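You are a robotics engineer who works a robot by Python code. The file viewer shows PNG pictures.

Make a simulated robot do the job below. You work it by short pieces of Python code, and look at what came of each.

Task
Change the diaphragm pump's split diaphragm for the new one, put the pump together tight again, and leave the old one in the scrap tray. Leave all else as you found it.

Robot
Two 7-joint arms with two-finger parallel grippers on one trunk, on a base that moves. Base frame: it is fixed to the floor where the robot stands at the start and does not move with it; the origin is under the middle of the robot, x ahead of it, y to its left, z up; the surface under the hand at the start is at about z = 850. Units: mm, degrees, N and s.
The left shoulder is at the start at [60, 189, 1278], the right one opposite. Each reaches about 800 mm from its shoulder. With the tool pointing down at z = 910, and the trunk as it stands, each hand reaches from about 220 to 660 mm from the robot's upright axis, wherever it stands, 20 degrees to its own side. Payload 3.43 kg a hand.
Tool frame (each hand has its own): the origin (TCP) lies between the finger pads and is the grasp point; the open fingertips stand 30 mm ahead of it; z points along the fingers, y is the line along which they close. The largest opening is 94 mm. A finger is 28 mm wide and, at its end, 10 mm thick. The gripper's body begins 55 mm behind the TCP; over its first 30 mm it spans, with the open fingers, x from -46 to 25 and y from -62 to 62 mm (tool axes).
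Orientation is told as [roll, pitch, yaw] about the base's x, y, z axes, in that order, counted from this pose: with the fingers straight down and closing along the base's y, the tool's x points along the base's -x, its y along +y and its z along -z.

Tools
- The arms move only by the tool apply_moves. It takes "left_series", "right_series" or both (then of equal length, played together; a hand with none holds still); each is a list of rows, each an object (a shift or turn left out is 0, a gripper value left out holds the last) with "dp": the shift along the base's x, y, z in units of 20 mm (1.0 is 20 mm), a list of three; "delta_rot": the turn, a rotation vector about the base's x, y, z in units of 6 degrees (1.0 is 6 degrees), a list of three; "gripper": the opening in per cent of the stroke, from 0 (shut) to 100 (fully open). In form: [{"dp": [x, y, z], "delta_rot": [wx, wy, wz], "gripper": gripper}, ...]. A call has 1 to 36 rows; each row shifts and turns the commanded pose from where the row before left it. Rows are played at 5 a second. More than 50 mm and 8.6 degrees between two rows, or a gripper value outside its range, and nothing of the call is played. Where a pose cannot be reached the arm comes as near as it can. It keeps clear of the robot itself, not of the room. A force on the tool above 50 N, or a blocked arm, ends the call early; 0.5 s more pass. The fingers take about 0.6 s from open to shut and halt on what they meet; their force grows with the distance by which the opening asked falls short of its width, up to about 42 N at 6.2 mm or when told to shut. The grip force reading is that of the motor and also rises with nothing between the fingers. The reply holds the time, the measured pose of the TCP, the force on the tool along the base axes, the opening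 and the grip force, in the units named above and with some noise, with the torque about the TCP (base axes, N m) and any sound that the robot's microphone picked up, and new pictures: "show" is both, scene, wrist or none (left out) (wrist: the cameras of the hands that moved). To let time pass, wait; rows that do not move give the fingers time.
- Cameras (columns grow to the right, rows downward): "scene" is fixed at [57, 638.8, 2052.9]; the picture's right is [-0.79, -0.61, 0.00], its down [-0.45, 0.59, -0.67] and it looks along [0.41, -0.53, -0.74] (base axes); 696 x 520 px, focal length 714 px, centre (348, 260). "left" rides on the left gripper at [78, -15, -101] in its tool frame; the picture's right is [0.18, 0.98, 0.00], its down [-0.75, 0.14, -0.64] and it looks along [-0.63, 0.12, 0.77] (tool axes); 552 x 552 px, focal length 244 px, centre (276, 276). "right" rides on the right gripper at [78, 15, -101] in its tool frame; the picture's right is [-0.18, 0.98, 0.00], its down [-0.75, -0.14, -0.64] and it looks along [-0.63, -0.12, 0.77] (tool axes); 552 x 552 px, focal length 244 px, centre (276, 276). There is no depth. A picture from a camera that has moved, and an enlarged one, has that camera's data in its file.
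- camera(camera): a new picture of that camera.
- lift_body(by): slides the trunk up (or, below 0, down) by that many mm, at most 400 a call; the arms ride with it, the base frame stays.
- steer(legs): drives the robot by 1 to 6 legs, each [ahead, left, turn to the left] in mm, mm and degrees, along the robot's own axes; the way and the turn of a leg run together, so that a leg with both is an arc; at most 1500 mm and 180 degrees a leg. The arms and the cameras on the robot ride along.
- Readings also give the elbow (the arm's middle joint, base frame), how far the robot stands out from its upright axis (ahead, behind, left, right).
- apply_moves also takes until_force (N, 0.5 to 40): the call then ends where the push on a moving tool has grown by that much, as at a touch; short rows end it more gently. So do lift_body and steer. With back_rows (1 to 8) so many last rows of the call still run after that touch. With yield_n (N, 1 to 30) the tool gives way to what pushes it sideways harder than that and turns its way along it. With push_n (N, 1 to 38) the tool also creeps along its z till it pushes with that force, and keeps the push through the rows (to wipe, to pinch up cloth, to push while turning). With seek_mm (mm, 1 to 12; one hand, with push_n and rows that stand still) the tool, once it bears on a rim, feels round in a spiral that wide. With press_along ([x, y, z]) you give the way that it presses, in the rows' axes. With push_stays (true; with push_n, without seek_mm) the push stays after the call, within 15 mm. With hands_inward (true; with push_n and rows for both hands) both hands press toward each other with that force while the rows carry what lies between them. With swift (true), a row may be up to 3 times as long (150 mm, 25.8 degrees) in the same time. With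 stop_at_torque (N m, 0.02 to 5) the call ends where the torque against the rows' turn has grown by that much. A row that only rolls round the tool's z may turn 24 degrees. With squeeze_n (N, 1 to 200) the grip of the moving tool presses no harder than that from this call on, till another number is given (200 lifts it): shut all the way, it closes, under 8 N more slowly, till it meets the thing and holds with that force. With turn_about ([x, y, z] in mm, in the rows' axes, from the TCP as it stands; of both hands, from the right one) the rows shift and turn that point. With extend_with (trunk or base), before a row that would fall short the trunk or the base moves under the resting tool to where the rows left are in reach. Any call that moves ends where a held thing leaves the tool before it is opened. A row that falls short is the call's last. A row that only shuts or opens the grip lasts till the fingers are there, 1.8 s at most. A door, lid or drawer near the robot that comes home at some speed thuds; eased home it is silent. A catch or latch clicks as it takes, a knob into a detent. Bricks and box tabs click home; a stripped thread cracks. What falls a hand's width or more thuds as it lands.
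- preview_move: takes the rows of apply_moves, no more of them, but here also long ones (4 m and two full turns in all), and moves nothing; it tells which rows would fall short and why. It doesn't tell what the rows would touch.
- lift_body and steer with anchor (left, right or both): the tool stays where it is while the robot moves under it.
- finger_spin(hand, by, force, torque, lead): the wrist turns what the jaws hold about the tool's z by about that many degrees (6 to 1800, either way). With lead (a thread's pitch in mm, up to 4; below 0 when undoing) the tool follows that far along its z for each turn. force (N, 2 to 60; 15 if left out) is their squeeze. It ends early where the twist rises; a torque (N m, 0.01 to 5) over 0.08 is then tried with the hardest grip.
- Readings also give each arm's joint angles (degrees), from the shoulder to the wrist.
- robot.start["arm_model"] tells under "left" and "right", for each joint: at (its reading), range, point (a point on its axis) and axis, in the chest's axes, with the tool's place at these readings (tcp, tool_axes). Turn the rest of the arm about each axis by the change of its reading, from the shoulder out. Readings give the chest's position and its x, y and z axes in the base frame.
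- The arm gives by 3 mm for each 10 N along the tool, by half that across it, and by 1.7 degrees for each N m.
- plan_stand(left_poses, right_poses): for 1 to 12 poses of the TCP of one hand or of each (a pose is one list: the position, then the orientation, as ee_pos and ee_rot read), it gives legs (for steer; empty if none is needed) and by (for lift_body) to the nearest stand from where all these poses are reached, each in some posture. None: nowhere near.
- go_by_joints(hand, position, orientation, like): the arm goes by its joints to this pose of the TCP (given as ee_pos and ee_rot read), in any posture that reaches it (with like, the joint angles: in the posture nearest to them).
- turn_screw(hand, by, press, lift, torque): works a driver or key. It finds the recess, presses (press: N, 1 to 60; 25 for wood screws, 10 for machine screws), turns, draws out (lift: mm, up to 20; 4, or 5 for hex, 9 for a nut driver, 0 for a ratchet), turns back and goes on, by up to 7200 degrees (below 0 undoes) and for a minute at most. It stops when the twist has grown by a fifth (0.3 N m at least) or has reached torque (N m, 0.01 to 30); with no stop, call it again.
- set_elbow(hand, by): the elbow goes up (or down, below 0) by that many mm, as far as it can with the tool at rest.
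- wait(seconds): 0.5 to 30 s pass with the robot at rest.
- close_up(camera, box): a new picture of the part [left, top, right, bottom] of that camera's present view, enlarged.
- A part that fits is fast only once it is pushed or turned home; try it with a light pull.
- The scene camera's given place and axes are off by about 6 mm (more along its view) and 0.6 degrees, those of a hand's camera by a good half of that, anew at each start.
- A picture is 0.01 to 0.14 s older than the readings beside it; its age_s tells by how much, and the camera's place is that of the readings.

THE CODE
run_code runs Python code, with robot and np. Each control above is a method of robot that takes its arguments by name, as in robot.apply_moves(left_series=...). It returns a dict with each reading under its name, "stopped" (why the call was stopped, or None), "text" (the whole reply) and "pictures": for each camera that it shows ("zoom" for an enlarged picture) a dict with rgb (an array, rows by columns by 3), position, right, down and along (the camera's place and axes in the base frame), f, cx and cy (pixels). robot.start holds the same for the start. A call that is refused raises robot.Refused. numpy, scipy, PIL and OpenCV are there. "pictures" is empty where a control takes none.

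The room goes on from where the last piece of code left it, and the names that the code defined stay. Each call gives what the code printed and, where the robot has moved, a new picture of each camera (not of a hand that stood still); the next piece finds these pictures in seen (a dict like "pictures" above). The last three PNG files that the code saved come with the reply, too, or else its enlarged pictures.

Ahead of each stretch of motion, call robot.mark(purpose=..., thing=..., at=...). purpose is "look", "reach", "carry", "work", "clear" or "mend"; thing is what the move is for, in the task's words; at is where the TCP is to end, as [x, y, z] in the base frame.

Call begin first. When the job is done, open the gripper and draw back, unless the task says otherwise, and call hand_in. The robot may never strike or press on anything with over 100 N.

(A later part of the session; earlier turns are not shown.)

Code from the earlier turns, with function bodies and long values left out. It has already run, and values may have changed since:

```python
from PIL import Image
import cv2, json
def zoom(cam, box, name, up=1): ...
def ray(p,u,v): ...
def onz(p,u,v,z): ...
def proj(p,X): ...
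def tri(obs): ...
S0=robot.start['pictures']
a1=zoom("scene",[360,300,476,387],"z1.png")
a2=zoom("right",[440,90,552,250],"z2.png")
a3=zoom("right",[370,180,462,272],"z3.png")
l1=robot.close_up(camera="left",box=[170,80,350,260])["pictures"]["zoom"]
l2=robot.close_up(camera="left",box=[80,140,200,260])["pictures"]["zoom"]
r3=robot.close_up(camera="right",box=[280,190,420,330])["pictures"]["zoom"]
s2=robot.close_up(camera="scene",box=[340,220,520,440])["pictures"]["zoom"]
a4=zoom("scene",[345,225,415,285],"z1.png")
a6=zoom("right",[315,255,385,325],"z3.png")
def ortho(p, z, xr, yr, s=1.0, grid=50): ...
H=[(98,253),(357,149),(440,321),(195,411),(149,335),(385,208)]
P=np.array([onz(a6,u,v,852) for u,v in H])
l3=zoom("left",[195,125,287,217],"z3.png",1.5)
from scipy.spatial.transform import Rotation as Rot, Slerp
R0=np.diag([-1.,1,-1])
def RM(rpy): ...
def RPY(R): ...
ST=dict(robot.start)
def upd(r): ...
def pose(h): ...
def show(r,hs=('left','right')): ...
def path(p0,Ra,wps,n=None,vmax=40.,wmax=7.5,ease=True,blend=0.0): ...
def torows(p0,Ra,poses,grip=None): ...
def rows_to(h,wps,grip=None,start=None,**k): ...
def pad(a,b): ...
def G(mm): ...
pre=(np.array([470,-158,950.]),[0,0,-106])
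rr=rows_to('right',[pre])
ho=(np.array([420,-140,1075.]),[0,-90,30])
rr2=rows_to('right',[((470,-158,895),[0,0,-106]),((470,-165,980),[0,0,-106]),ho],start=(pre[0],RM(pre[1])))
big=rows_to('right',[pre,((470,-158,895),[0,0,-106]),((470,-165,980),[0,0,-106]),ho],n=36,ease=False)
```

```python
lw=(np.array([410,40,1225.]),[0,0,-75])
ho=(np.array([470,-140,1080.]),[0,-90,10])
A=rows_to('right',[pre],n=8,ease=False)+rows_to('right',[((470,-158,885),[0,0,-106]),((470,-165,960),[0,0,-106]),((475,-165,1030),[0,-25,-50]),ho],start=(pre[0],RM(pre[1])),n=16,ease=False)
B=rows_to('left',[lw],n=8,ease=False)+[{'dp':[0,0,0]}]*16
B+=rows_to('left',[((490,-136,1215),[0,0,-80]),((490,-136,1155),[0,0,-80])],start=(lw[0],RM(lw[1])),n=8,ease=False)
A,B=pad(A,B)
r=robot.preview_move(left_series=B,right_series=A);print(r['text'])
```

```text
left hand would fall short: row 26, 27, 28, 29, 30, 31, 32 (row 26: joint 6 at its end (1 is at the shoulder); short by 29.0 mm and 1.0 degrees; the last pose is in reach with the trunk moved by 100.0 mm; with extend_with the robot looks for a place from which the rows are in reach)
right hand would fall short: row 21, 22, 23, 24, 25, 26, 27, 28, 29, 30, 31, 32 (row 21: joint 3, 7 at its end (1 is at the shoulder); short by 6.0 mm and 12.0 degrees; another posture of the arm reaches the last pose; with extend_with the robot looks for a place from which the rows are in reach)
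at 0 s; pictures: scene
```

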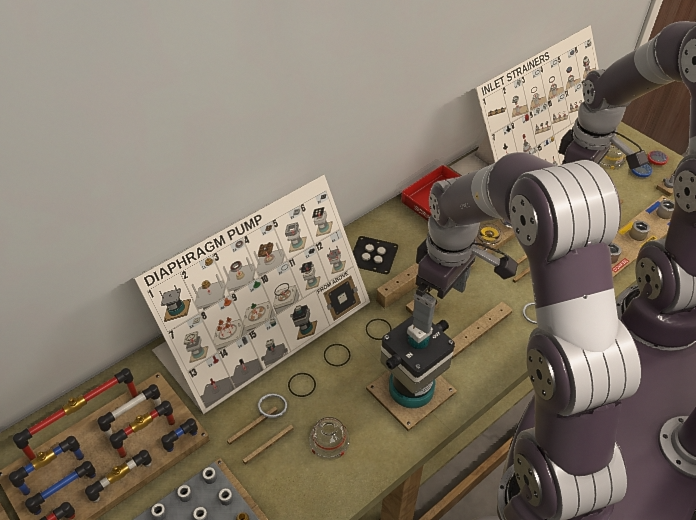

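```python
b1=zoom("scene",[340,370,540,520],"z1.png")
b2=zoom("left",[220,0,400,110],"z2.png")
b3=zoom("right",[290,0,490,100],"z3.png")
r=robot.plan_stand(left_poses=[[410,-73,1135,0,0,-60],[330,-56,1135,0,0,-60],[350,24,1135,0,0,-60],[428,5,1135,0,0,-60]],
  right_poses=[[645,-262,897,0,0,20],[610,-500,900,0,0,-12],[378,-25,1030,0,0,-12],[378,-25,1130,0,0,-12],[470,-158,890,0,0,-106],[530,-220,990,0,0,-12]])
print(r['text'])
```

```text
legs: None
by: None
at 0 s; pictures: scene, z1.png, z2.png, z3.png
```

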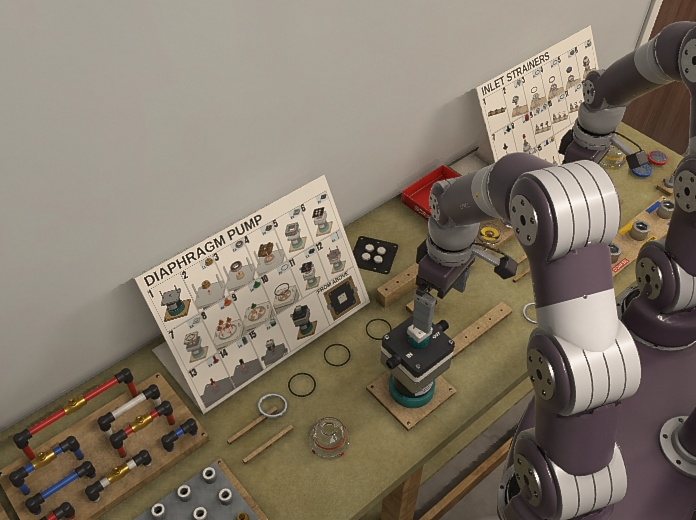

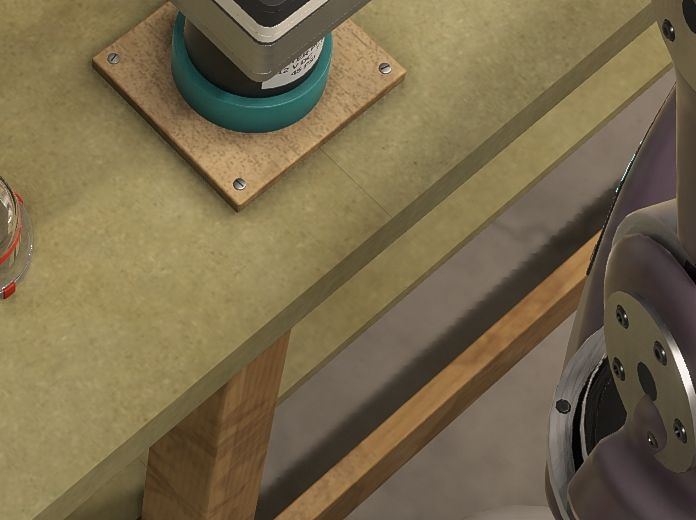

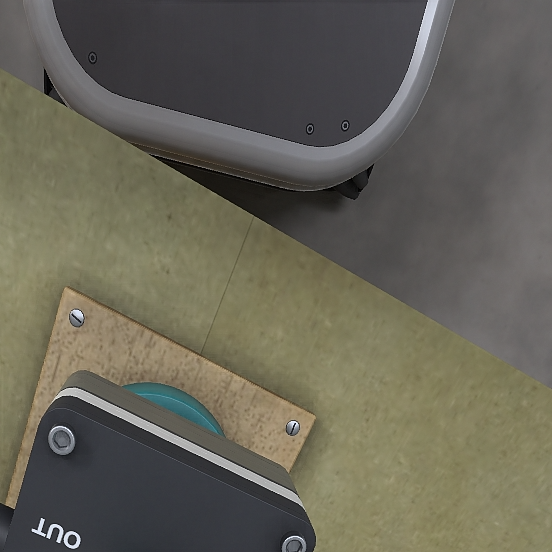

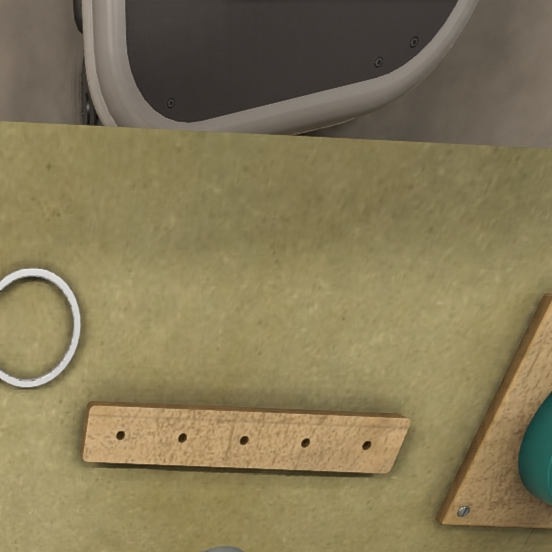

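```python
bx=np.array([np.cos(np.radians(-12.7)),np.sin(np.radians(-12.7)),0]);by=np.array([-bx[1],bx[0],0])
def bench(X): return np.array([X@bx,X@by,X[2]])
print('edge scene',bench(onz(b1,400,210,858)),bench(onz(b1,5,520,858)),'edge left',bench(onz(b2,252,215,858)),bench(onz(b2,550,385,858)),bench(onz(b3,0,122,858)))
for z in (100,150,200,300,400,600,750):
    print(z,'stretcher',bench(onz(b1,450,385,z)),'shelf edge',bench(onz(b1,450,255,z)),'leg',bench(onz(b1,228,380,z)),bench(onz(b1,205,519,z)))
for z in (0,100,200,300):
    print(z,'base front',onz(b2,160,157,z),onz(b2,310,188,z),onz(b2,437,70,z),onz(b2,358,197,z))
AM=robot.start['arm_model']
def fk(h,q,chest=np.array([1.4,-1.4,1277.4]),hd=0.,pts=False):
    m=AM[h];R=np.eye(3);t=np.zeros(3);PP=[];AX=[]
    for i in range(7):
        a=np.array(m['axis'][i]);p=np.array(m['point'][i])
        PP.append(R@p+t);AX.append(R@a)
        Ri=Rot.from_rotvec(a/np.linalg.norm(a)*np.radians(q[i]-m['at'][i])).as_matrix()
        t=t+R@(p-Ri@p);R=R@Ri
    C=Rot.from_euler('z',hd,degrees=True).as_matrix()
    P=C@(R@np.array(m['tcp'])+t)+chest; Q=C@R@np.array(m['tool_axes']).T
    if pts: return P,Q,np.array(PP)@C.T+chest,np.array(AX)@C.T
    return P,Q
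def ik(h,P,Q,q0,chest=np.array([1.4,-1.4,1277.4]),hd=0.,it=60):
    q=np.array(q0,float);rg=np.array(AM[h]['range'])
    for _ in range(it):
        p,R,PP,AX=fk(h,q,chest,hd,True)
        e=np.r_[P-p,Rot.from_matrix(Q@R.T).as_rotvec()*200]
        if np.linalg.norm(e)<0.2:break
        J=np.vstack([np.cross(AX,p-PP).T,AX.T*200])
        free=np.ones(7,bool)
        for _2 in range(3):
            Jf=J*free;dq=np.degrees(Jf.T@np.linalg.solve(Jf@Jf.T+100*np.eye(6),e))
            bad=((q>=rg[:,1]-1.01)&(dq>0))|((q<=rg[:,0]+1.01)&(dq<0))
            if not bad.any():break
            free&=~bad
        dq*=min(1,15/max(np.abs(dq).max(),1e-9));q=np.clip(q+dq,rg[:,0]+1,rg[:,1]-1)
    return q,np.linalg.norm(e)
ql=AM['left']['at'];qr=AM['right']['at']
for dz in (-150,-100,-50,0,50):
    ch=np.array([1.4,-1.4,1277.4+dz])
    print(dz,'dia',ik('right',np.array([645,-262,893]),RM([0,0,20]),qr,ch),'\n    tray',ik('right',np.array([605,-500,895]),RM([0,0,-12]),qr,ch),'\n    Lscrew',ik('left',np.array([410,-73,1135]),RM([0,0,-60]),ql,ch))
```

```text
edge scene [284.18  68.58 858.  ] [290.36 336.94 858.  ] edge left [258.67  59.77 858.  ] [257.79 220.22 858.  ] [ 260.66 -292.75  858.  ]
100 stretcher [ 378.91 -207.66  100.  ] shelf edge [ 460.55 -293.4   100.  ] leg [500.25 -69.51 100.  ] [426.44  24.41 100.  ]
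150 stretcher [ 367.04 -186.06  150.  ] shelf edge [ 446.58 -269.61  150.  ] leg [485.27 -51.46 150.  ] [413.35  40.06 150.  ]
200 stretcher [ 355.16 -164.47  200.  ] shelf edge [ 432.62 -245.82  200.  ] leg [470.29 -33.4  200.  ] [400.26  55.71 200.  ]
300 stretcher [ 331.42 -121.29  300.  ] shelf edge [ 404.69 -198.25  300.  ] leg [440.33   2.71 300.  ] [374.08  87.01 300.  ]
400 stretcher [307.67 -78.1  400.  ] shelf edge [ 376.77 -150.67  400.  ] leg [410.37  38.82 400.  ] [347.9  118.31 400.  ]
600 stretcher [260.18   8.27 600.  ] shelf edge [320.91 -55.52 600.  ] leg [350.45 111.04 600.  ] [295.54 180.92 600.  ]
750 stretcher [224.56  73.05 750.  ] shelf edge [279.02  15.84 750.  ] leg [305.51 165.21 750.  ] [256.27 227.87 750.  ]
0 base front [217.26 -56.8    0.  ] [210.82 137.06   0.  ] [ 81.61 253.99   0.  ] [207.85 200.44   0.  ]
100 base front [221.62 -54.89 100.  ] [215.69 123.79 100.  ] [ 96.6  231.57 100.  ] [212.95 182.21 100.  ]
200 base front [225.99 -52.98 200.  ] [220.55 110.52 200.  ] [111.58 209.15 200.  ] [218.05 163.98 200.  ]
300 base front [230.35 -51.07 300.  ] [225.42  97.25 300.  ] [126.57 186.72 300.  ] [223.15 145.75 300.  ]
-150 dia (array([  7.12,  81.02, -22.12,  62.58,   0.06,  54.  , -27.16]), np.float64(20.86347556053574)) 
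    tray (array([ 29.72,  85.91, -24.5 ,  55.73,   0.03,  54.  , -17.75]), np.float64(39.266428391244595)) 
    Lscrew (array([-36.82,  30.88, -20.55, 107.99,  -0.02,  54.  , -23.17]), np.float64(36.153924846782864))
-100 dia (array([  7.11,  79.11,  -2.83,  46.25,   0.06,  54.  , -27.15]), np.float64(16.623763562382997)) 
    tray (array([ 29.72,  89.48, -17.66,  46.99,   0.03,  54.  , -17.74]), np.float64(37.39478654786617)) 
    Lscrew (array([-36.81,  36.45, -19.72, 106.01,  -0.02,  54.  , -23.17]), np.float64(15.637050089696466))
-50 dia (array([  7.11,  86.92,  -1.33,  37.07,   0.06,  54.  , -27.15]), np.float64(15.692026976708018)) 
    tray (array([ 29.72,  90.23,  -3.24,  32.04,   0.03,  54.  , -17.74]), np.float64(38.188578891961335)) 
    Lscrew (array([-36.81,  30.92,   3.69,  92.48,  -0.02,  53.  , -23.17]), np.float64(0.005608634234228661))
0 dia (array([  7.1 , 106.01, -21.85,  38.28,   0.06,  54.  , -27.14]), np.float64(19.634883989041988)) 
    tray (array([ 29.72,  97.8 ,  -1.24,  21.88,   0.03,  54.  , -17.74]), np.float64(43.51714841479017)) 
    Lscrew (array([-36.81,  34.42,   6.8 ,  93.54,  -0.02,  45.32, -23.17]), np.float64(0.006024350906587825))
50 dia (array([  7.1 , 114.04, -20.21,  27.86,   0.06,  54.  , -27.14]), np.float64(29.56051210777398)) 
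    tray (array([ 29.72, 115.57, -15.38,  12.83,   0.02,  54.  , -17.73]), np.float64(58.209264754736374)) 
    Lscrew (array([-36.81,  39.  ,   9.58,  93.1 ,  -0.03,  38.41, -23.17]), np.float64(0.009331805333537727))
at 0 s; pictures: none, as the robot has not moved
```

```python
def margin(h,q):
    rg=np.array(AM[h]['range']);return np.minimum(q-rg[:,0],rg[:,1]-q)
qpick,e=ik('right',np.array([470,-158,890]),RM([0,0,-106]),qr);print(qpick,e)
def handover(Pr,az,pit,roll):
    Rr=Rot.from_euler('z',az,degrees=True).as_matrix()@Rot.from_euler('y',-pit,degrees=True).as_matrix()@Rot.from_euler('z',roll,degrees=True).as_matrix()@R0
    zl=Rr[:,0];xl=Rr[:,1];Rl=np.c_[xl,np.cross(zl,xl),zl]
    Pl=np.array(Pr)+Rr[:,2]*22-zl*74
    return Rr,Pl,Rl
for Pr in [(420,-170,1040),(450,-170,1040),(450,-150,1080),(480,-150,1060)]:
  for az,pit,roll in [(0,90,0),(30,90,0),(30,90,20),(30,90,-20),(50,90,0),(50,85,20),(50,85,-20),(70,80,0),(70,80,-20),(70,80,20)]:
    Rr,Pl,Rl=handover(Pr,az,pit,roll)
    q1,e1=ik('right',np.array(Pr),Rr,[0,40,20,110,0,-70,0]);q2,e2=ik('left',Pl,Rl,ql)
    print(Pr,az,pit,roll,'R',q1.round(),round(e1),'L',q2.round(),round(e2),RPY(Rl).round())
```

```text
[ -4.34  60.23  22.05  81.04   0.23  16.73 110.11] 0.030923865586806494
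(420, -170, 1040) 0 90 0 R [  -7.   41.   73.   90.    8. -114.    3.] 0 L [-43.  59. -12.  78.  -0.  54. -47.] 5 [ -0.   0. -90.]
(420, -170, 1040) 30 90 0 R [  25.   59.   41.  106.  -57. -105.  -21.] 0 L [-43.  58. -12.  80.  -0.  54. -17.] 1 [ -0.   0. -60.]
(420, -170, 1040) 30 90 20 R [  25.   59.   42.  105.  -57. -104.  -41.] 0 L [-39.  34.  12.  95.  20.  21. -39.] 0 [ -0. -20. -60.]
(420, -170, 1040) 30 90 -20 R [  25.   60.   40.  107.  -57. -105.   -2.] 0 L [-45.  63. -16.  83.  -6.  54. -12.] 72 [ -0.  20. -60.]
(420, -170, 1040) 50 90 0 R [ 31.  61.  33. 100. -81. -92. -13.] 0 L [-42.  50.   2.  74.  -0.  54.   2.] 0 [ -0.   0. -40.]
(420, -170, 1040) 50 85 20 R [ 31.  57.  34. 102. -80. -87. -32.] 0 L [-40.  33.  13.  98.  17.  17. -14.] 0 [ -5. -20. -38.]
(420, -170, 1040) 50 85 -20 R [ 31.  59.  30. 104. -80. -87.   7.] 0 L [-40.  65. -21.  87.   5.  54.  -4.] 72 [ -5.  20. -42.]
(420, -170, 1040) 70 80 0 R [  30.   60.   23.   97. -101.  -80.    1.] 0 L [-37.  45.   5.  81.  13.  46.   8.] 0 [-10.   0. -20.]
(420, -170, 1040) 70 80 -20 R [  30.   61.   21.   98. -100.  -80.   20.] 0 L [-35.  66. -25.  90.  17.  54.   5.] 54 [-11.  20. -24.]
(420, -170, 1040) 70 80 20 R [  30.   58.   25.   95. -101.  -80.  -19.] 0 L [-42.  31.  14. 102.   7.  11.  17.] 0 [-11. -20. -16.]
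(450, -170, 1040) 0 90 0 R [  -6.   50.   56.   98.    6. -114.    3.] 0 L [-41.  66. -22.  79.  -0.  54. -49.] 14 [ -0.   0. -90.]
(450, -170, 1040) 30 90 0 R [  21.   60.   37.  104.  -53. -103.  -16.] 0 L [-40.  57.  -5.  72.  -0.  54. -20.] 10 [ -0.   0. -60.]
(450, -170, 1040) 30 90 20 R [  21.   59.   38.  103.  -53. -103.  -36.] 0 L [-36.  39.  10.  89.  19.  25. -40.] 0 [ -0. -20. -60.]
(450, -170, 1040) 30 90 -20 R [  21.   60.   36.  104.  -53. -103.    3.] 0 L [-43.  64. -15.  78.  -7.  54. -14.] 80 [ -0.  20. -60.]
(450, -170, 1040) 50 90 0 R [ 28.  62.  30.  97. -78. -92.  -8.] 0 L [-40.  60. -12.  77.  -0.  54.   0.] 7 [ -0.   0. -40.]
(450, -170, 1040) 50 85 20 R [ 28.  58.  30.  99. -77. -87. -28.] 0 L [-37.  37.  11.  93.  16.  20. -16.] 0 [ -5. -20. -38.]
(450, -170, 1040) 50 85 -20 R [ 28.  60.  27. 101. -77. -87.  12.] 0 L [-38.  66. -19.  82.   5.  54.  -5.] 81 [ -5.  20. -42.]
(450, -170, 1040) 70 80 0 R [ 28.  62.  20.  93. -99. -81.   6.] 0 L [-35.  50.   3.  74.  12.  51.   8.] 0 [-10.   0. -20.]
(450, -170, 1040) 70 80 -20 R [ 28.  63.  18.  94. -99. -81.  25.] 0 L [-34.  68. -24.  85.  16.  54.   4.] 65 [-11.  20. -24.]
(450, -170, 1040) 70 80 20 R [ 28.  61.  22.  91. -99. -81. -14.] 0 L [-39.  34.  13.  97.  10.  14.  12.] 0 [-11. -20. -16.]
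(450, -150, 1080) 0 90 0 R [ -12.   46.   49.  110.   13. -114.    5.] 0 L [-39.  59. -21.  84.  -0.  54. -51.] 19 [ -0.   0. -90.]
(450, -150, 1080) 30 90 0 R [  17.   51.   37.  112.  -49. -104.  -15.] 0 L [-39.  57. -19.  85.  -0.  54. -21.] 16 [ -0.   0. -60.]
(450, -150, 1080) 30 90 20 R [  17.   51.   38.  111.  -48. -104.  -35.] 0 L [-34.  33.   9.  92.  18.  29. -40.] 0 [ -0. -20. -60.]
(450, -150, 1080) 30 90 -20 R [  17.   52.   37.  112.  -49. -104.    5.] 0 L [-42.  51.  -3.  78.  -7.  54. -15.] 84 [ -0.  20. -60.]
(450, -150, 1080) 50 90 0 R [ 25.  54.  30. 104. -75. -92.  -8.] 0 L [-39.  56. -19.  86.  -0.  54.  -1.] 13 [ -0.   0. -40.]
(450, -150, 1080) 50 85 20 R [ 24.  50.  31. 106. -74. -87. -27.] 0 L [-35.  31.  10.  96.  15.  25. -17.] 0 [ -5. -20. -38.]
(450, -150, 1080) 50 85 -20 R [ 24.  52.  28. 108. -74. -87.  12.] 0 L [-37.  51.  -2.  78.   4.  54.  -6.] 85 [ -5.  20. -42.]
(450, -150, 1080) 70 80 0 R [ 25.  54.  20. 100. -96. -81.   6.] 0 L [-33.  47.  -1.  79.  12.  54.   6.] 0 [-10.   0. -20.]
(450, -150, 1080) 70 80 -20 R [ 25.  55.  18. 101. -96. -81.  26.] 0 L [-32.  53.  -9.  84.  15.  54.   3.] 71 [-11.  20. -24.]
(450, -150, 1080) 70 80 20 R [ 25.  53.  22.  98. -96. -81. -13.] 0 L [-37.  28.  11. 100.  10.  19.  10.] 0 [-11. -20. -16.]
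(480, -150, 1060) 0 90 0 R [ -10.   56.   37.  109.   11. -112.    4.] 0 L [-37.  54.  -1.  68.  -0.  54. -53.] 22 [ -0.   0. -90.]
(480, -150, 1060) 30 90 0 R [  15.   56.   34.  105.  -46. -101.  -11.] 0 L [-37.  63. -21.  80.  -0.  54. -23.] 19 [ -0.   0. -60.]
(480, -150, 1060) 30 90 20 R [  15.   56.   35.  105.  -46. -101.  -31.] 0 L [-32.  39.   8.  86.  19.  30. -43.] 0 [ -0. -20. -60.]
(480, -150, 1060) 30 90 -20 R [  15.   57.   34.  106.  -46. -101.    9.] 0 L [-40.  59.  -9.  75.  -8.  54. -17.] 87 [ -0.  20. -60.]
(480, -150, 1060) 50 90 0 R [ 22.  60.  28.  97. -72. -91.  -4.] 0 L [-37.  61. -18.  80.  -0.  54.  -3.] 17 [ -0.   0. -40.]
(480, -150, 1060) 50 85 20 R [ 22.  56.  28. 100. -72. -86. -23.] 0 L [-33.  37.   9.  90.  17.  26. -20.] 0 [ -5. -20. -38.]
(480, -150, 1060) 50 85 -20 R [ 22.  57.  25. 101. -72. -86.  16.] 0 L [-35.  67. -25.  81.   3.  54.  -7.] 89 [ -5.  20. -42.]
(480, -150, 1060) 70 80 0 R [ 23.  60.  18.  92. -95. -81.  10.] 0 L [-32.  58. -12.  78.  12.  54.   5.] 4 [-10.   0. -20.]
(480, -150, 1060) 70 80 -20 R [ 23.  61.  16.  93. -95. -81.  30.] 0 L [-31.  62. -16.  81.  15.  54.   2.] 77 [-11.  20. -24.]
(480, -150, 1060) 70 80 20 R [ 23.  59.  20.  91. -95. -81. -10.] 0 L [-35.  34.  11.  94.  13.  19.   5.] 0 [-11. -20. -16.]
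at 0 s; pictures: none, as the robot has not moved
```

```python
LOG={}
LOG['l0']=[l1,l2,S0['left']];LOG['r0']=[a2,a3,a6,r3,S0['right']]
pre=(np.array([468,-158,950.]),[0,0,-106])
lw=(np.array([400,15,1185.]),[0,-5,-55])
A=rows_to('right',[pre],grip=(100,G(26)))
B=rows_to('left',[lw],grip=(100,G(30)),n=len(A))
print(robot.preview_move(left_series=B,right_series=A)['text'])
robot.mark(purpose='reach',thing='hex key',at=[468,-158,892])
r=upd(robot.apply_moves(left_series=B,right_series=A));show(r);print(r['text'])
```

```text
every row is in reach
t 4.3 stopped: None
  left [399.3, 18.1, 1186.1] [-0.1, -5.0, -55.0] F [-0.5, -0.1, -0.2] T [-0.02, -0.04, 0.03] w 30.0 gf 0.0 j [-25.5, 16.7, 8.9, 109.2, 3.8, 40.9, -32.3]
  right [468.2, -157.8, 949.6] [-0.3, 0.2, -105.9] F [0.4, 0.3, -0.4] T [-0.02, 0.0, -0.04] w 26.0 gf 0.0 j [-4.2, 48.8, 23.3, 87.7, 0.7, 20.3, 109.4]
t: 4.3
left_ee_pos: [399.3, 18.1, 1186.1]
left_ee_rot: [-0.1, -5.0, -55.0]
left_force: [-0.5, -0.1, -0.2]
left_wrist_torque: [-0.02, -0.04, 0.03]
left_width: 30.0
left_finger_force: 0.0
left_joint angles: [-25.5, 16.7, 8.9, 109.2, 3.8, 40.9, -32.3]
left_elbow: [188.7, 126.4, 1556.2]
right_ee_pos: [468.2, -157.8, 949.6]
right_ee_rot: [-0.3, 0.2, -105.9]
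right_force: [0.4, 0.3, -0.4]
right_wrist_torque: [-0.02, 0.0, -0.04]
right_width: 26.0
right_finger_force: 0.0
right_joint angles: [-4.2, 48.8, 23.3, 87.7, 0.7, 20.3, 109.4]
right_elbow: [340.2, -168.0, 1398.2]
left joints allow a turn about the tool's z of: [140.0, -200.0]
right joints allow a turn about the tool's z of: [60.0, -280.0]
trunk travel left (down, up): [-850.0, 140.0]
robot x, y, heading: [1.9, -3.3, -0.2]
stands out: [526.0, 230.0, 276.0, 259.0]
chest position: [2.0, -0.7, 1278.1]
chest axes: [[1.0, 0.0, -0.0019], [0.0, 1.0, 0.0003], [0.0019, -0.0003, 1.0]]
at 4 s; pictures: scene, right, left
```

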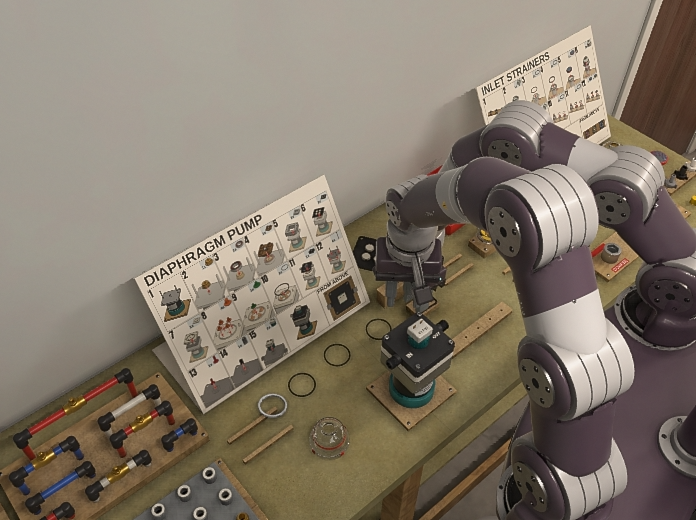

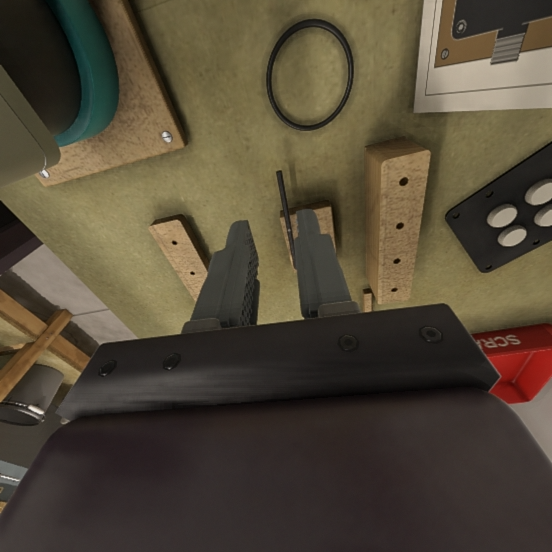

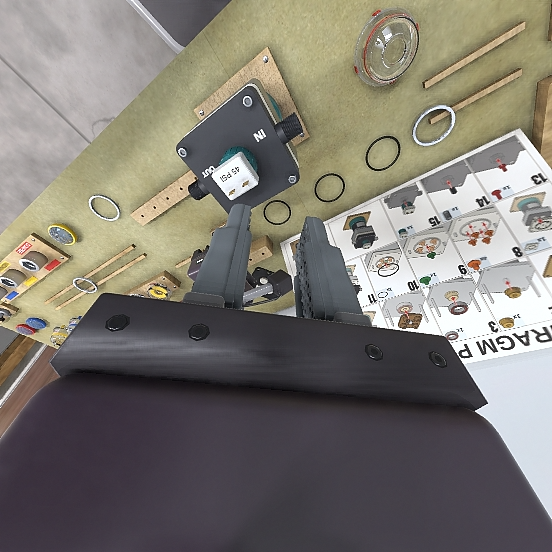

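```python
import time
def hires(cam,box=None,k=6):
    t=552//k
    if box is None: box=[0,0,552,368]
    x0,y0=int(box[0]),int(box[1]);nx=int(np.ceil((box[2]-x0)/t));ny=int(np.ceil((box[3]-y0)/t))
    x0=max(0,min(x0,552-nx*t));y0=max(0,min(y0,552-ny*t))
    im=np.zeros((ny*552,nx*552,3),np.uint8);ps=[]
    for j in range(ny):
        for i in range(nx):
            p=robot.close_up(camera=cam,box=[x0+i*t,y0+j*t,x0+(i+1)*t,y0+(j+1)*t])['pictures']['zoom']
            im[j*552:(j+1)*552,i*552:(i+1)*552]=p['rgb'];ps.append(p)
    o=dict(ps[0]);o['rgb']=im;o['cam']=cam
    for key in('position','right','down','along'): o[key]=np.mean([p[key] for p in ps],0)
    o['spread']=np.std([p['position'] for p in ps],0)
    return o
def crop(p,X,half=100,s=2,mark=True):
    u,v=proj(p,X) if len(X)==3 else X
    M=np.array([[s,0,-(u-0.5)*s+half*s-0.5],[0,s,-(v-0.5)*s+half*s-0.5]],float)
    im=cv2.warpAffine(p['rgb'],M,(int(2*half*s),int(2*half*s)),flags=cv2.INTER_CUBIC)
    if mark: cv2.drawMarker(im,(int(half*s),int(half*s)),(255,0,0),cv2.MARKER_CROSS,9,1)
    return im
def save(im,name,s=1):
    im=im['rgb'] if isinstance(im,dict) else im
    if s!=1: im=cv2.resize(im,None,fx=s,fy=s,interpolation=cv2.INTER_AREA if s<1 else cv2.INTER_CUBIC)
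    Image.fromarray(im).save(name)
t0=time.time()
R1=hires('right');L1=hires('left');print(time.time()-t0,R1['spread'],R1['f'],R1['cx'],R1['cy'])
save(R1['rgb'][700:1900,1400:2700],'z1.png',0.8)
save(L1['rgb'][200:1400,900:2000],'z2.png',0.8)
```

```text
48.93633508682251 [0. 0. 0.] 1467.3 1656.0 1656.0
at 4 s; pictures: z1.png, z2.png
```

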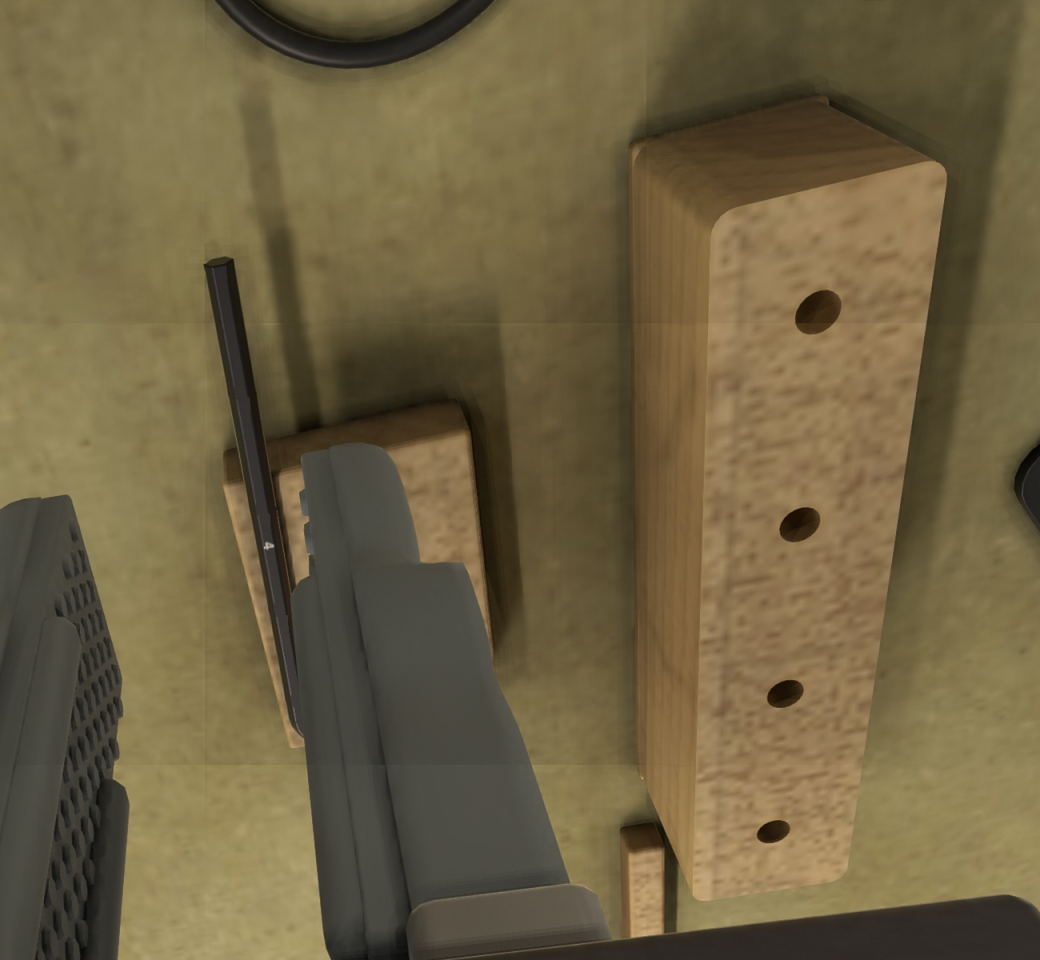

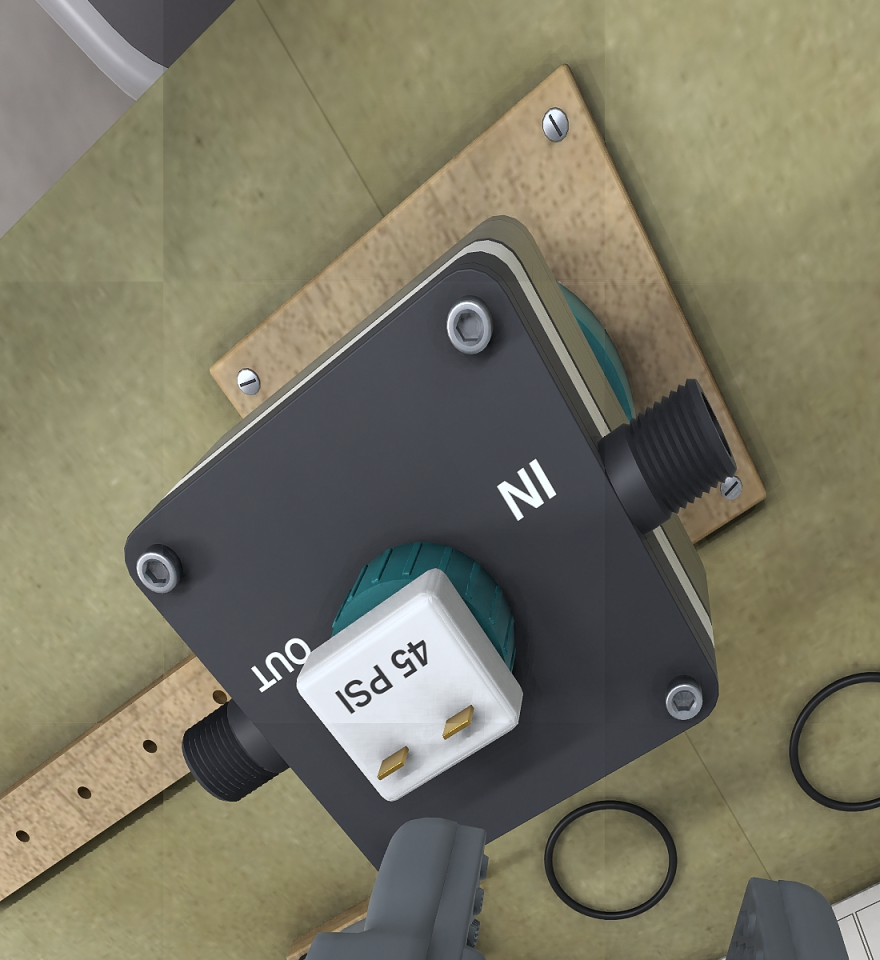

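```python
save(R1['rgb'][600:1800,100:1400],'z1.png',0.8)
save(R1['rgb'][800:1700,2550:3312],'z2.png',1)
```

```text
at 4 s; pictures: z1.png, z2.png
```

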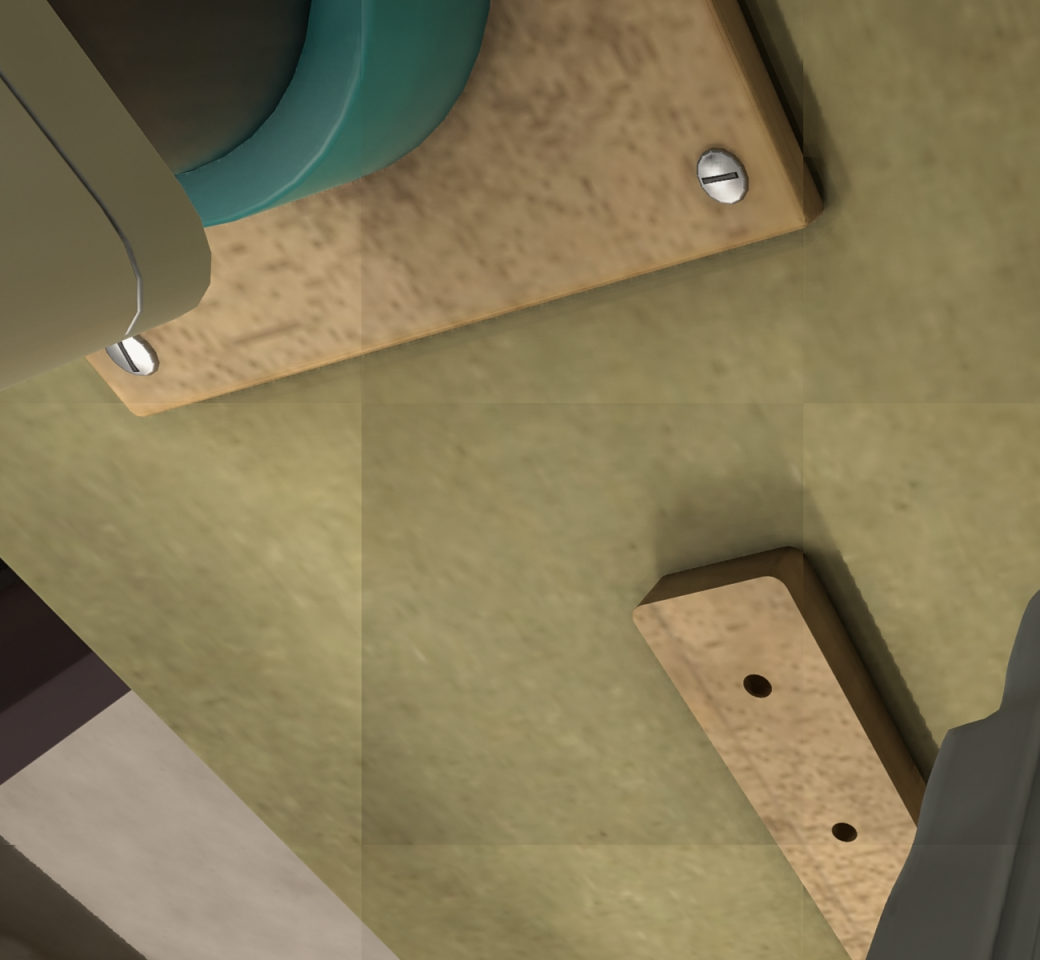

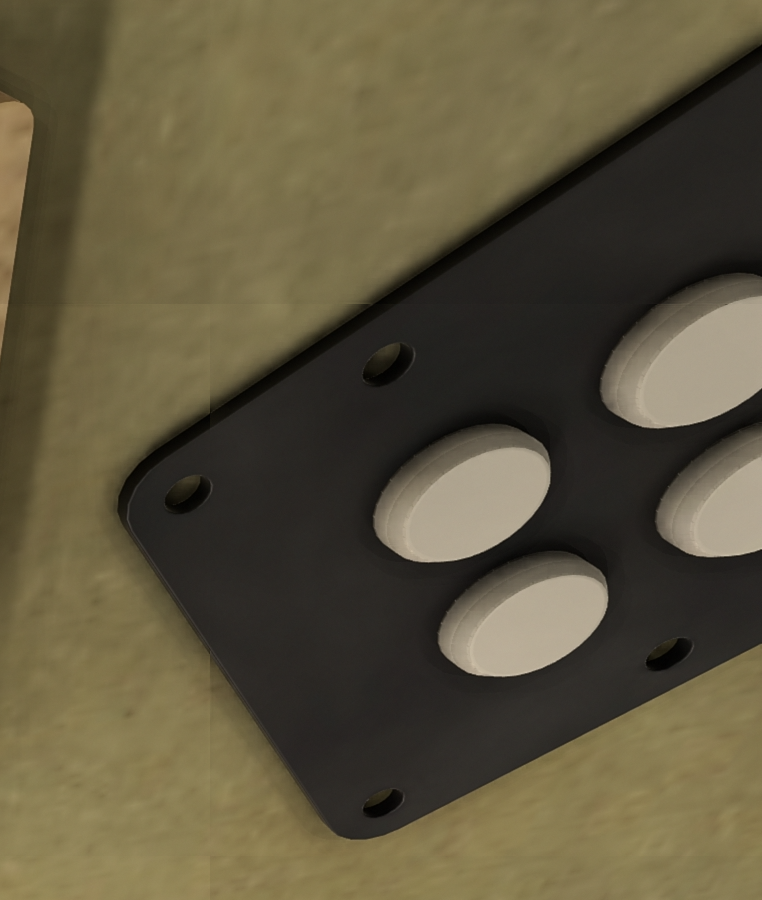

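```python
from scipy.optimize import least_squares
OBS=[]  # (view, cam, picture, name, u, v)
def add(view,cam,p,d,s=1.,off=(0,0)):
    meta={k:p[k] for k in('position','right','down','along','f','cx','cy')}
    for n,(u,v) in d.items(): OBS.append((view,cam,meta,n,u/s+off[0]+0.5/s,v/s+off[1]+0.5/s))
add('L0','left',l1,dict(Snr=(214,194),Snl=(448,300),Sfl=(347,493),Sfr=(146,418),Bnr=(230,72),Bnl=(446,182),T0=(33,149)))
add('L0','left',l3,dict(Snr=(405,166)),1.5)
add('L0','left',l2,dict(K3=(239,569),four=(584,356)),1.5)
add('L0','left',b2,dict(Bnr=(76,317),Bnl=(293,427)))
add('R0','right',a2,dict(Bnr=(352,83),Bfr=(227,328),T0=(107,246),T1=(30,243)))
add('R0','right',b3,dict(T0=(366,445),T1=(305,442),T2=(244,440),T3=(182,437),T4=(120,435),Bnr=(463,511)))
add('R0','right',a3,dict(Bfr=(528,32),tip=(308,256)))
add('R0','right',a6,dict(K3=(304,51),D0=(98,253),D1=(357,149),D2=(440,321),D3=(195,411),D4=(149,335),D5=(385,208)))
add('R1','right',R1,dict(K0=(818,311),K1=(799,524),K2=(785,693),K3=(773,831),tip=(219,261),four=(268,546)),0.8,(1400,700))
add('R1','right',R1,dict(Bfr=(722,176),Bnr=(132,354),T0=(757,685),T1=(844,832)),0.8,(100,600))
add('R1','right',R1,dict(D1=(188,494),D5=(388,363),D0=(383,803),D4=(669,654)),1,(2550,800))
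add('L1','left',L1,dict(Snl=(468,327),Snr=(156,572),Sfl=(684,701),Bnl=(555,124),Bnr=(248,381),Bfl=(731,487),T0=(220,696),T1=(150,746),T2=(84,792),T3=(22,835)),0.8,(900,200))
add('S','scene',a1,dict(Snr=(543,250),Snl=(348,396),Sfl=(160,222),T1=(636,221)))
add('S','scene',b1,dict(Bfl=(113,58),Bnr=(385,68),Bnl=(239,184)))
add('S','scene',a4,dict(D3=(189,116),D0=(479,182),D1=(401,400),D4=(333,149),D5=(304,377),K0=(500,494),K1=(594,430)))
add('S','scene',s2,dict(T4=(516,213),T3=(488,234),T2=(461,255),T1=(433,277)))
CAL={c:np.zeros(6) for c in('left','right','scene')};VE={};LM={}
def corr(p,cam,view=None,c=None,ve=None):
    c=CAL[cam] if c is None else c
    if ve is None: ve=VE.get(view,np.zeros(6))
    c=c+ve
    M=np.c_[p['right'],p['down'],p['along']]
    M2=M@Rot.from_rotvec(np.radians(c[3:])).as_matrix()
    o=dict(p);o['position']=p['position']+M@c[:3];o['right'],o['down'],o['along']=M2.T
    return o
EXTRA=[]
def ba(verbose=True,vs=(0.4,0.08)):
    names=sorted({o[3] for o in OBS});views=sorted({o[0] for o in OBS if o[1]!='scene'});cams=['left','right','scene']
    names=[n for n in names if len({o[0] for o in OBS if o[3]==n})>1 or n in LM]
    for n in names:
        if n not in LM: LM[n]=tri([(corr(o[2],o[1]),o[4],o[5]) for o in OBS if o[3]==n])[0]
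    x0=np.r_[np.concatenate([CAL[c] for c in cams]),np.concatenate([VE.get(v,np.zeros(6)) for v in views]),np.concatenate([LM[n] for n in names])]
    ob=[o for o in OBS if o[3] in names]
    ci=np.array([cams.index(o[1]) for o in ob]);vi=np.array([views.index(o[0]) if o[0] in views else len(views) for o in ob]);ni=np.array([names.index(o[3]) for o in ob])
    M=np.array([np.c_[o[2]['right'],o[2]['down'],o[2]['along']] for o in ob]);Pp=np.array([o[2]['position'] for o in ob])
    uv=np.array([[(o[4]-o[2]['cx'])/o[2]['f'],(o[5]-o[2]['cy'])/o[2]['f']] for o in ob]);sg=np.array([max(1.2/o[2]['f'],0.0004 if o[1]=='scene' else 0.001) for o in ob])
    nv=len(views)
    def f(x):
        C=x[:18].reshape(3,6);V=np.vstack([x[18:18+6*nv].reshape(nv,6),np.zeros(6)]);X=x[18+6*nv:].reshape(-1,3)
        c=C[ci]+V[vi]
        d=np.einsum('nij,ni->nj',M,X[ni]-Pp)-c[:,:3]
        d=Rot.from_rotvec(-np.radians(c[:,3:])).apply(d)
        r=((d[:,:2]/d[:,2:]-uv)/sg[:,None]).ravel()
        pr=np.r_[(C[:2]/np.array([2.5,2.5,3,.35,.35,.35])).ravel(),C[2]/np.array([6,6,12,.6,.6,.6]),(V[:-1]/np.array([vs[0]]*3+[vs[1]]*3)).ravel()]
        L={n:X[i] for i,n in enumerate(names)}
        ex=[np.atleast_1d(e(L,C)) for e in EXTRA]
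        return np.concatenate([r,pr]+ex)
    s=least_squares(f,x0,loss='soft_l1',f_scale=2)
    x=s.x
    for i,c in enumerate(cams): CAL[c]=x[6*i:6*i+6]
    for i,v in enumerate(views): VE[v]=x[18+6*i:24+6*i]
    for i,n in enumerate(names): LM[n]=x[18+6*nv+3*i:21+6*nv+3*i]
    sd=np.sqrt(np.diag(np.linalg.pinv(s.jac.T@s.jac)))
    r=s.fun[:2*len(ob)].reshape(-1,2)
    if verbose:
        print('rms',np.sqrt((r**2).mean()))
        for o,e in zip(ob,r):
            if np.abs(e).max()>3: print('  big',o[0],o[3],e)
        for i,c in enumerate(cams): print(c,CAL[c],'+-',sd[6*i:6*i+6])
        for i,n in enumerate(names): print(n,LM[n],'+-',sd[18+6*nv+3*i:21+6*nv+3*i].round(1))
def level(ns,s=0.1): return lambda L,C:np.array([(L[n][2]-L[ns[0]][2])/s for n in ns[1:]])
EXTRA+=[level(['Snr','Snl','Sfl']),level(['Bnr','Bnl','Bfl','Bfr']),level(['T0','T1','T2','T3','T4']),level(['K0','K1','K3']),level(['D0','D1','D3','D4','D5'])]
ba()
```

```text
rms 16.342364529685636
  big R0 Bnr [  82.48 -162.65]
  big S K0 [-37.97  25.64]
  big S K1 [-36.89  25.56]
left [ 1.54  3.53  4.84 -0.13 -0.2  -0.13] +- [0.94 1.85 2.21 0.15 0.14 0.17]
right [ 1.19  2.97  3.68  0.2  -0.21 -0.05] +- [0.96 1.82 2.12 0.15 0.15 0.15]
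scene [ 0.55  4.53 -6.56 -0.15  0.79 -0.14] +- [3.05 4.04 5.18 0.15 0.12 0.19]
Bfl [444.77  20.21 862.95] +- [1.1 1.1 2.7]
Bfr [419.94 -88.58 862.97] +- [0.8 0.8 2.7]
Bnl [345.68  42.52 862.95] +- [1.1 1.1 2.7]
Bnr [321.05 -66.38 862.96] +- [0.9 0.9 2.6]
D0 [ 622.95 -318.73  855.88] +- [0.9 0.9 2.7]
D1 [ 595.84 -243.85  855.88] +- [0.8 0.8 2.7]
D3 [ 698.05 -291.35  855.87] +- [1.3 1.1 2.7]
D4 [ 660.42 -305.17  855.89] +- [1.  0.9 2.7]
D5 [ 620.15 -234.94  855.87] +- [0.9 0.9 2.7]
K0 [ 549.21 -175.21  892.64] +- [0.8 0.8 2.7]
K1 [ 542.03 -206.34  892.64] +- [0.7 0.8 2.7]
K3 [ 528.   -268.27  892.64] +- [0.7 0.7 2.7]
Sfl [ 430.86    7.09 1024.02] +- [0.8 0.9 2.6]
Snl [ 352.86   24.58 1024.02] +- [0.9 0.9 2.6]
Snr [ 335.38  -53.4  1024.02] +- [0.8 0.8 2.6]
T0 [ 368.21 -155.19  864.64] +- [0.7 0.7 2.6]
T1 [ 360.25 -190.26  864.65] +- [0.7 0.7 2.6]
T2 [ 352.38 -225.27  864.64] +- [0.7 0.8 2.6]
T3 [ 344.31 -260.21  864.64] +- [0.7 0.8 2.6]
T4 [ 336.53 -295.41  864.64] +- [0.8 0.9 2.6]
four [ 465.85 -185.69  871.37] +- [0.7 0.7 2.8]
tip [ 478.67 -140.41  869.94] +- [0.7 0.7 2.7]
at 4 s; pictures: none, as the robot has not moved
```

```python
def relabel(view,old,new,pred=lambda o:True):
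    for i,o in enumerate(OBS):
        if o[0]==view and o[3]==old and pred(o): OBS[i]=o[:3]+(new,)+o[4:]
relabel('R0','Bnr','Bfr',lambda o:o[4]>400)
relabel('S','K1','K2');relabel('S','K0','K1')
EXTRA[3]=level(['K0','K1','K2','K3'])
ba()
def intool(p,st,h):
    P=np.array(st[h+'_ee_pos']);R=RM(st[h+'_ee_rot'])
    return R.T@(p['position']-P),(R.T@np.c_[p['right'],p['down'],p['along']]).T.round(4).tolist()
for h,p,st in(('left',S0['left'],robot.start),('left',L1,ST),('right',S0['right'],robot.start),('right',R1,ST)): print(h,*intool(p,st,h))
for i in range(3):
    r=robot.camera(camera='right');print(r['text'][:600],r['pictures']['right']['position'])
print(fk('left',ST['left_joint angles'],np.array(ST['chest position']))[0],fk('right',ST['right_joint angles'],np.array(ST['chest position']))[0])
```

```text
rms 0.2615585257761616
left [ 1.49  3.9   4.2  -0.13 -0.15 -0.08] +- [0.94 1.79 2.13 0.15 0.14 0.17]
right [ 1.71  1.72  3.3   0.02 -0.27 -0.04] +- [0.94 1.7  2.03 0.15 0.14 0.14]
scene [  1.36   3.24 -10.    -0.17   0.74  -0.02] +- [3.04 3.91 5.07 0.15 0.12 0.18]
Bfl [445.26  20.54 862.3 ] +- [1.1 1.  2.5]
Bfr [420.41 -88.33 862.31] +- [0.8 0.8 2.5]
Bnl [345.84  43.05 862.3 ] +- [1.1 1.1 2.5]
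Bnr [321.07 -66.01 862.3 ] +- [0.9 0.8 2.5]
D0 [ 623.72 -319.08  855.44] +- [0.9 0.8 2.6]
D1 [ 596.52 -243.93  855.44] +- [0.8 0.8 2.6]
D3 [ 698.96 -291.87  855.44] +- [1.2 1.1 2.6]
D4 [ 661.22 -305.43  855.45] +- [1.  0.9 2.6]
D5 [ 620.83 -234.96  855.43] +- [0.8 0.9 2.6]
K0 [ 549.92 -174.87  892.14] +- [0.7 0.8 2.5]
K1 [ 542.77 -206.07  892.14] +- [0.7 0.8 2.5]
K2 [ 535.79 -237.27  892.14] +- [0.7 0.8 2.5]
K3 [ 528.66 -268.47  892.14] +- [0.7 0.7 2.5]
Sfl [ 430.98    7.36 1024.38] +- [0.8 0.9 2.4]
Snl [ 352.86   24.91 1024.38] +- [0.9 0.9 2.4]
Snr [ 335.34  -53.16 1024.38] +- [0.8 0.8 2.4]
T0 [ 368.41 -155.1   864.16] +- [0.7 0.7 2.5]
T1 [ 360.35 -190.3   864.17] +- [0.7 0.7 2.5]
T2 [ 352.46 -225.3   864.16] +- [0.7 0.8 2.5]
T3 [ 344.35 -260.25  864.16] +- [0.7 0.8 2.5]
T4 [ 336.51 -295.44  864.16] +- [0.8 0.8 2.5]
four [ 466.32 -185.72  870.69] +- [0.7 0.7 2.6]
tip [ 479.22 -140.26  869.18] +- [0.7 0.7 2.6]
left [  77.2  -15.9 -101.8] [[0.1835, 0.983, -0.0007], [-0.7538, 0.1402, -0.6419], [-0.6309, 0.1183, 0.7668]]
left [  76.73  -14.93 -101.45] [[0.1848, 0.9828, -0.0004], [-0.7532, 0.1414, -0.6422], [-0.6311, 0.1191, 0.7665]]
right [ 78.    12.87 -98.38] [[-0.1833, 0.9831, 0.0], [-0.7534, -0.1405, -0.6424], [-0.6315, -0.1178, 0.7664]]
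right [  76.84   13.56 -101.  ] [[-0.1839, 0.983, -0.0016], [-0.753, -0.1418, -0.6426], [-0.6319, -0.1168, 0.7662]]
taken [ 502.7  -88.1 1050.8]
taken [ 502.7  -88.1 1050.8]
taken [ 502.7  -88.1 1050.8]
[ 397.81   18.79 1188.93] [ 466.88 -157.87  952.58]
at 4 s; pictures: none, as the robot has not moved
```

```python
for i in range(5):
    r=upd(robot.wait(seconds=0.5));print(r['left_ee_pos'],r['left_ee_rot'],r['right_ee_pos'],r['right_ee_rot'],r['chest position'],r['robot x, y, heading'],r['right_joint angles'])
    print('    ',robot.camera(camera='right')['pictures']['right']['position'],robot.camera(camera='left')['pictures']['left']['position'])
print(r['text'])
```

```text
[399.4, 18.1, 1186.1] [-0.1, -5.0, -55.0] [468.2, -157.8, 949.6] [-0.3, 0.2, -105.9] [2.0, -0.7, 1278.1] [1.9, -3.3, -0.2] [-4.2, 48.8, 23.3, 87.6, 0.7, 20.4, 109.4]
     [ 502.7  -88.2 1050.8] [ 338.3   79.4 1280.6]
[399.3, 18.1, 1186.2] [-0.1, -5.0, -55.0] [468.2, -157.8, 949.7] [-0.3, 0.2, -105.9] [1.9, -0.7, 1278.1] [1.9, -3.3, -0.2] [-4.2, 48.8, 23.3, 87.6, 0.7, 20.4, 109.4]
     [ 502.6  -88.2 1050.9] [ 338.3   79.4 1280.6]
[399.3, 18.1, 1186.2] [-0.1, -5.0, -55.0] [468.2, -157.8, 949.7] [-0.3, 0.2, -105.9] [1.9, -0.7, 1278.1] [1.9, -3.3, -0.2] [-4.2, 48.8, 23.3, 87.6, 0.7, 20.4, 109.4]
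     [ 502.6  -88.2 1050.9] [ 338.3   79.4 1280.6]
[399.3, 18.1, 1186.2] [-0.1, -5.0, -55.0] [468.2, -157.8, 949.7] [-0.3, 0.2, -105.9] [1.9, -0.7, 1278.1] [1.9, -3.3, -0.2] [-4.2, 48.8, 23.3, 87.6, 0.7, 20.4, 109.4]
     [ 502.6  -88.2 1050.9] [ 338.3   79.4 1280.6]
[399.3, 18.1, 1186.2] [-0.1, -5.0, -55.0] [468.2, -157.8, 949.7] [-0.3, 0.2, -105.9] [1.9, -0.7, 1278.1] [1.9, -3.3, -0.2] [-4.2, 48.8, 23.3, 87.6, 0.7, 20.4, 109.4]
     [ 502.6  -88.2 1050.9] [ 338.3   79.4 1280.6]
t: 6.8
left_ee_pos: [399.3, 18.1, 1186.2]
left_ee_rot: [-0.1, -5.0, -55.0]
left_force: [-0.3, 0.6, 1.0]
left_mean force: [-0.61, 0.12, 0.38]
left_wrist_torque: [-0.01, 0.01, 0.01]
left_width: 30.0
left_finger_force: 0.0
left_joint angles: [-25.5, 16.7, 8.9, 109.2, 3.8, 40.9, -32.3]
left_elbow: [188.7, 126.4, 1556.2]
right_ee_pos: [468.2, -157.8, 949.7]
right_ee_rot: [-0.3, 0.2, -105.9]
right_force: [0.3, 0.3, -0.2]
right_mean force: [0.28, -0.37, 0.21]
right_wrist_torque: [-0.02, 0.0, -0.02]
right_width: 26.0
right_finger_force: 0.1
right_joint angles: [-4.2, 48.8, 23.3, 87.6, 0.7, 20.4, 109.4]
right_elbow: [340.2, -168.0, 1398.2]
trunk travel left (down, up): [-850.0, 140.0]
robot x, y, heading: [1.9, -3.3, -0.2]
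stands out: [526.0, 230.0, 276.0, 259.0]
chest position: [1.9, -0.7, 1278.1]
chest axes: [[1.0, 0.0, -0.0018], [0.0, 1.0, 0.0003], [0.0018, -0.0003, 1.0]]
at 7 s; pictures: scene
```

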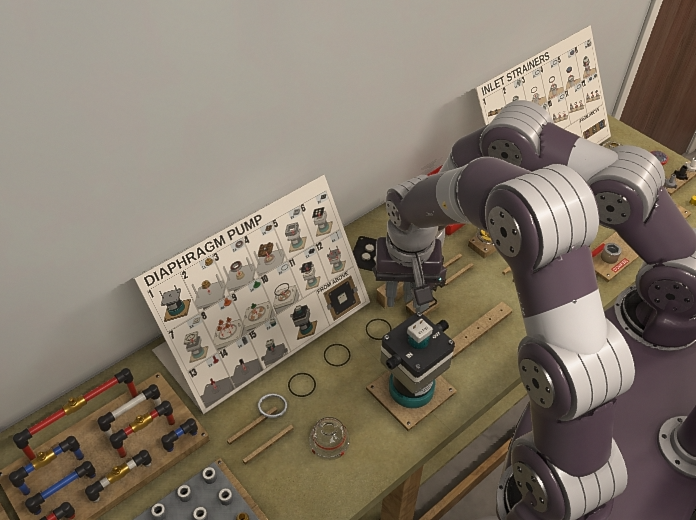

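```python
MOUNT={'left':np.array([78,-15,-101.]),'right':np.array([78,15,-101.])}
def mnom(s):
    al=np.array([-0.6313,-s*0.1179,0.7665]);al/=np.linalg.norm(al)
    ri=np.array([-s*0.1836,0.983,0]);ri-=al*(ri@al);ri/=np.linalg.norm(ri)
    return np.c_[ri,np.cross(al,ri),al]
MN={'left':mnom(-1),'right':mnom(1)}
def tcpcam(p,h):
    R=np.c_[p['right'],p['down'],p['along']]@MN[h].T
    u,_,vt=np.linalg.svd(R);R=u@vt
    return p['position']-R@MOUNT[h],R
def toolcam(p,h,c=None):
    o=dict(p);o['position']=MOUNT[h].copy();o['right'],o['down'],o['along']=MN[h].T
    return corr(o,h,c=c)
ims=[]
for p,h,w in((R1,'right',26),(L1,'left',30)):
    tc=toolcam(p,h)
    ims.append(np.hstack([crop(p,proj(tc,[8,s*w/2,30]),half=100,s=2.5) for s in(-1,1)]))
    print([proj(tc,[8,s*w/2,30]) for s in(-1,1)])
save(np.vstack(ims),'z1.png')
ims=[]
for p,h,w in((S0['right'],'right',93.9),(S0['left'],'left',93.9)):
    tc=toolcam(p,h)
    ims.append(np.hstack([crop(p,proj(tc,[8,s*w/2,30]),half=25,s=10) for s in(-1,1)]))
save(np.vstack(ims),'z2.png')
c1=corr(R1,'right','R1')
print(onz(c1,255/.8+1400,478/.8+700,867.2),tcpcam(R1,'right')[0],RPY(tcpcam(R1,'right')[1]))
```

```text
[array([1496.84, 1360.54]), array([1758.16, 1316.12])]
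[array([1510.53, 1283.5 ]), array([1814.93, 1335.9 ])]
[ 469.   -174.78  867.2 ] [ 466.6  -158.63  949.64] [  -0.22    0.16 -105.91]
at 7 s; pictures: z1.png, z2.png
```

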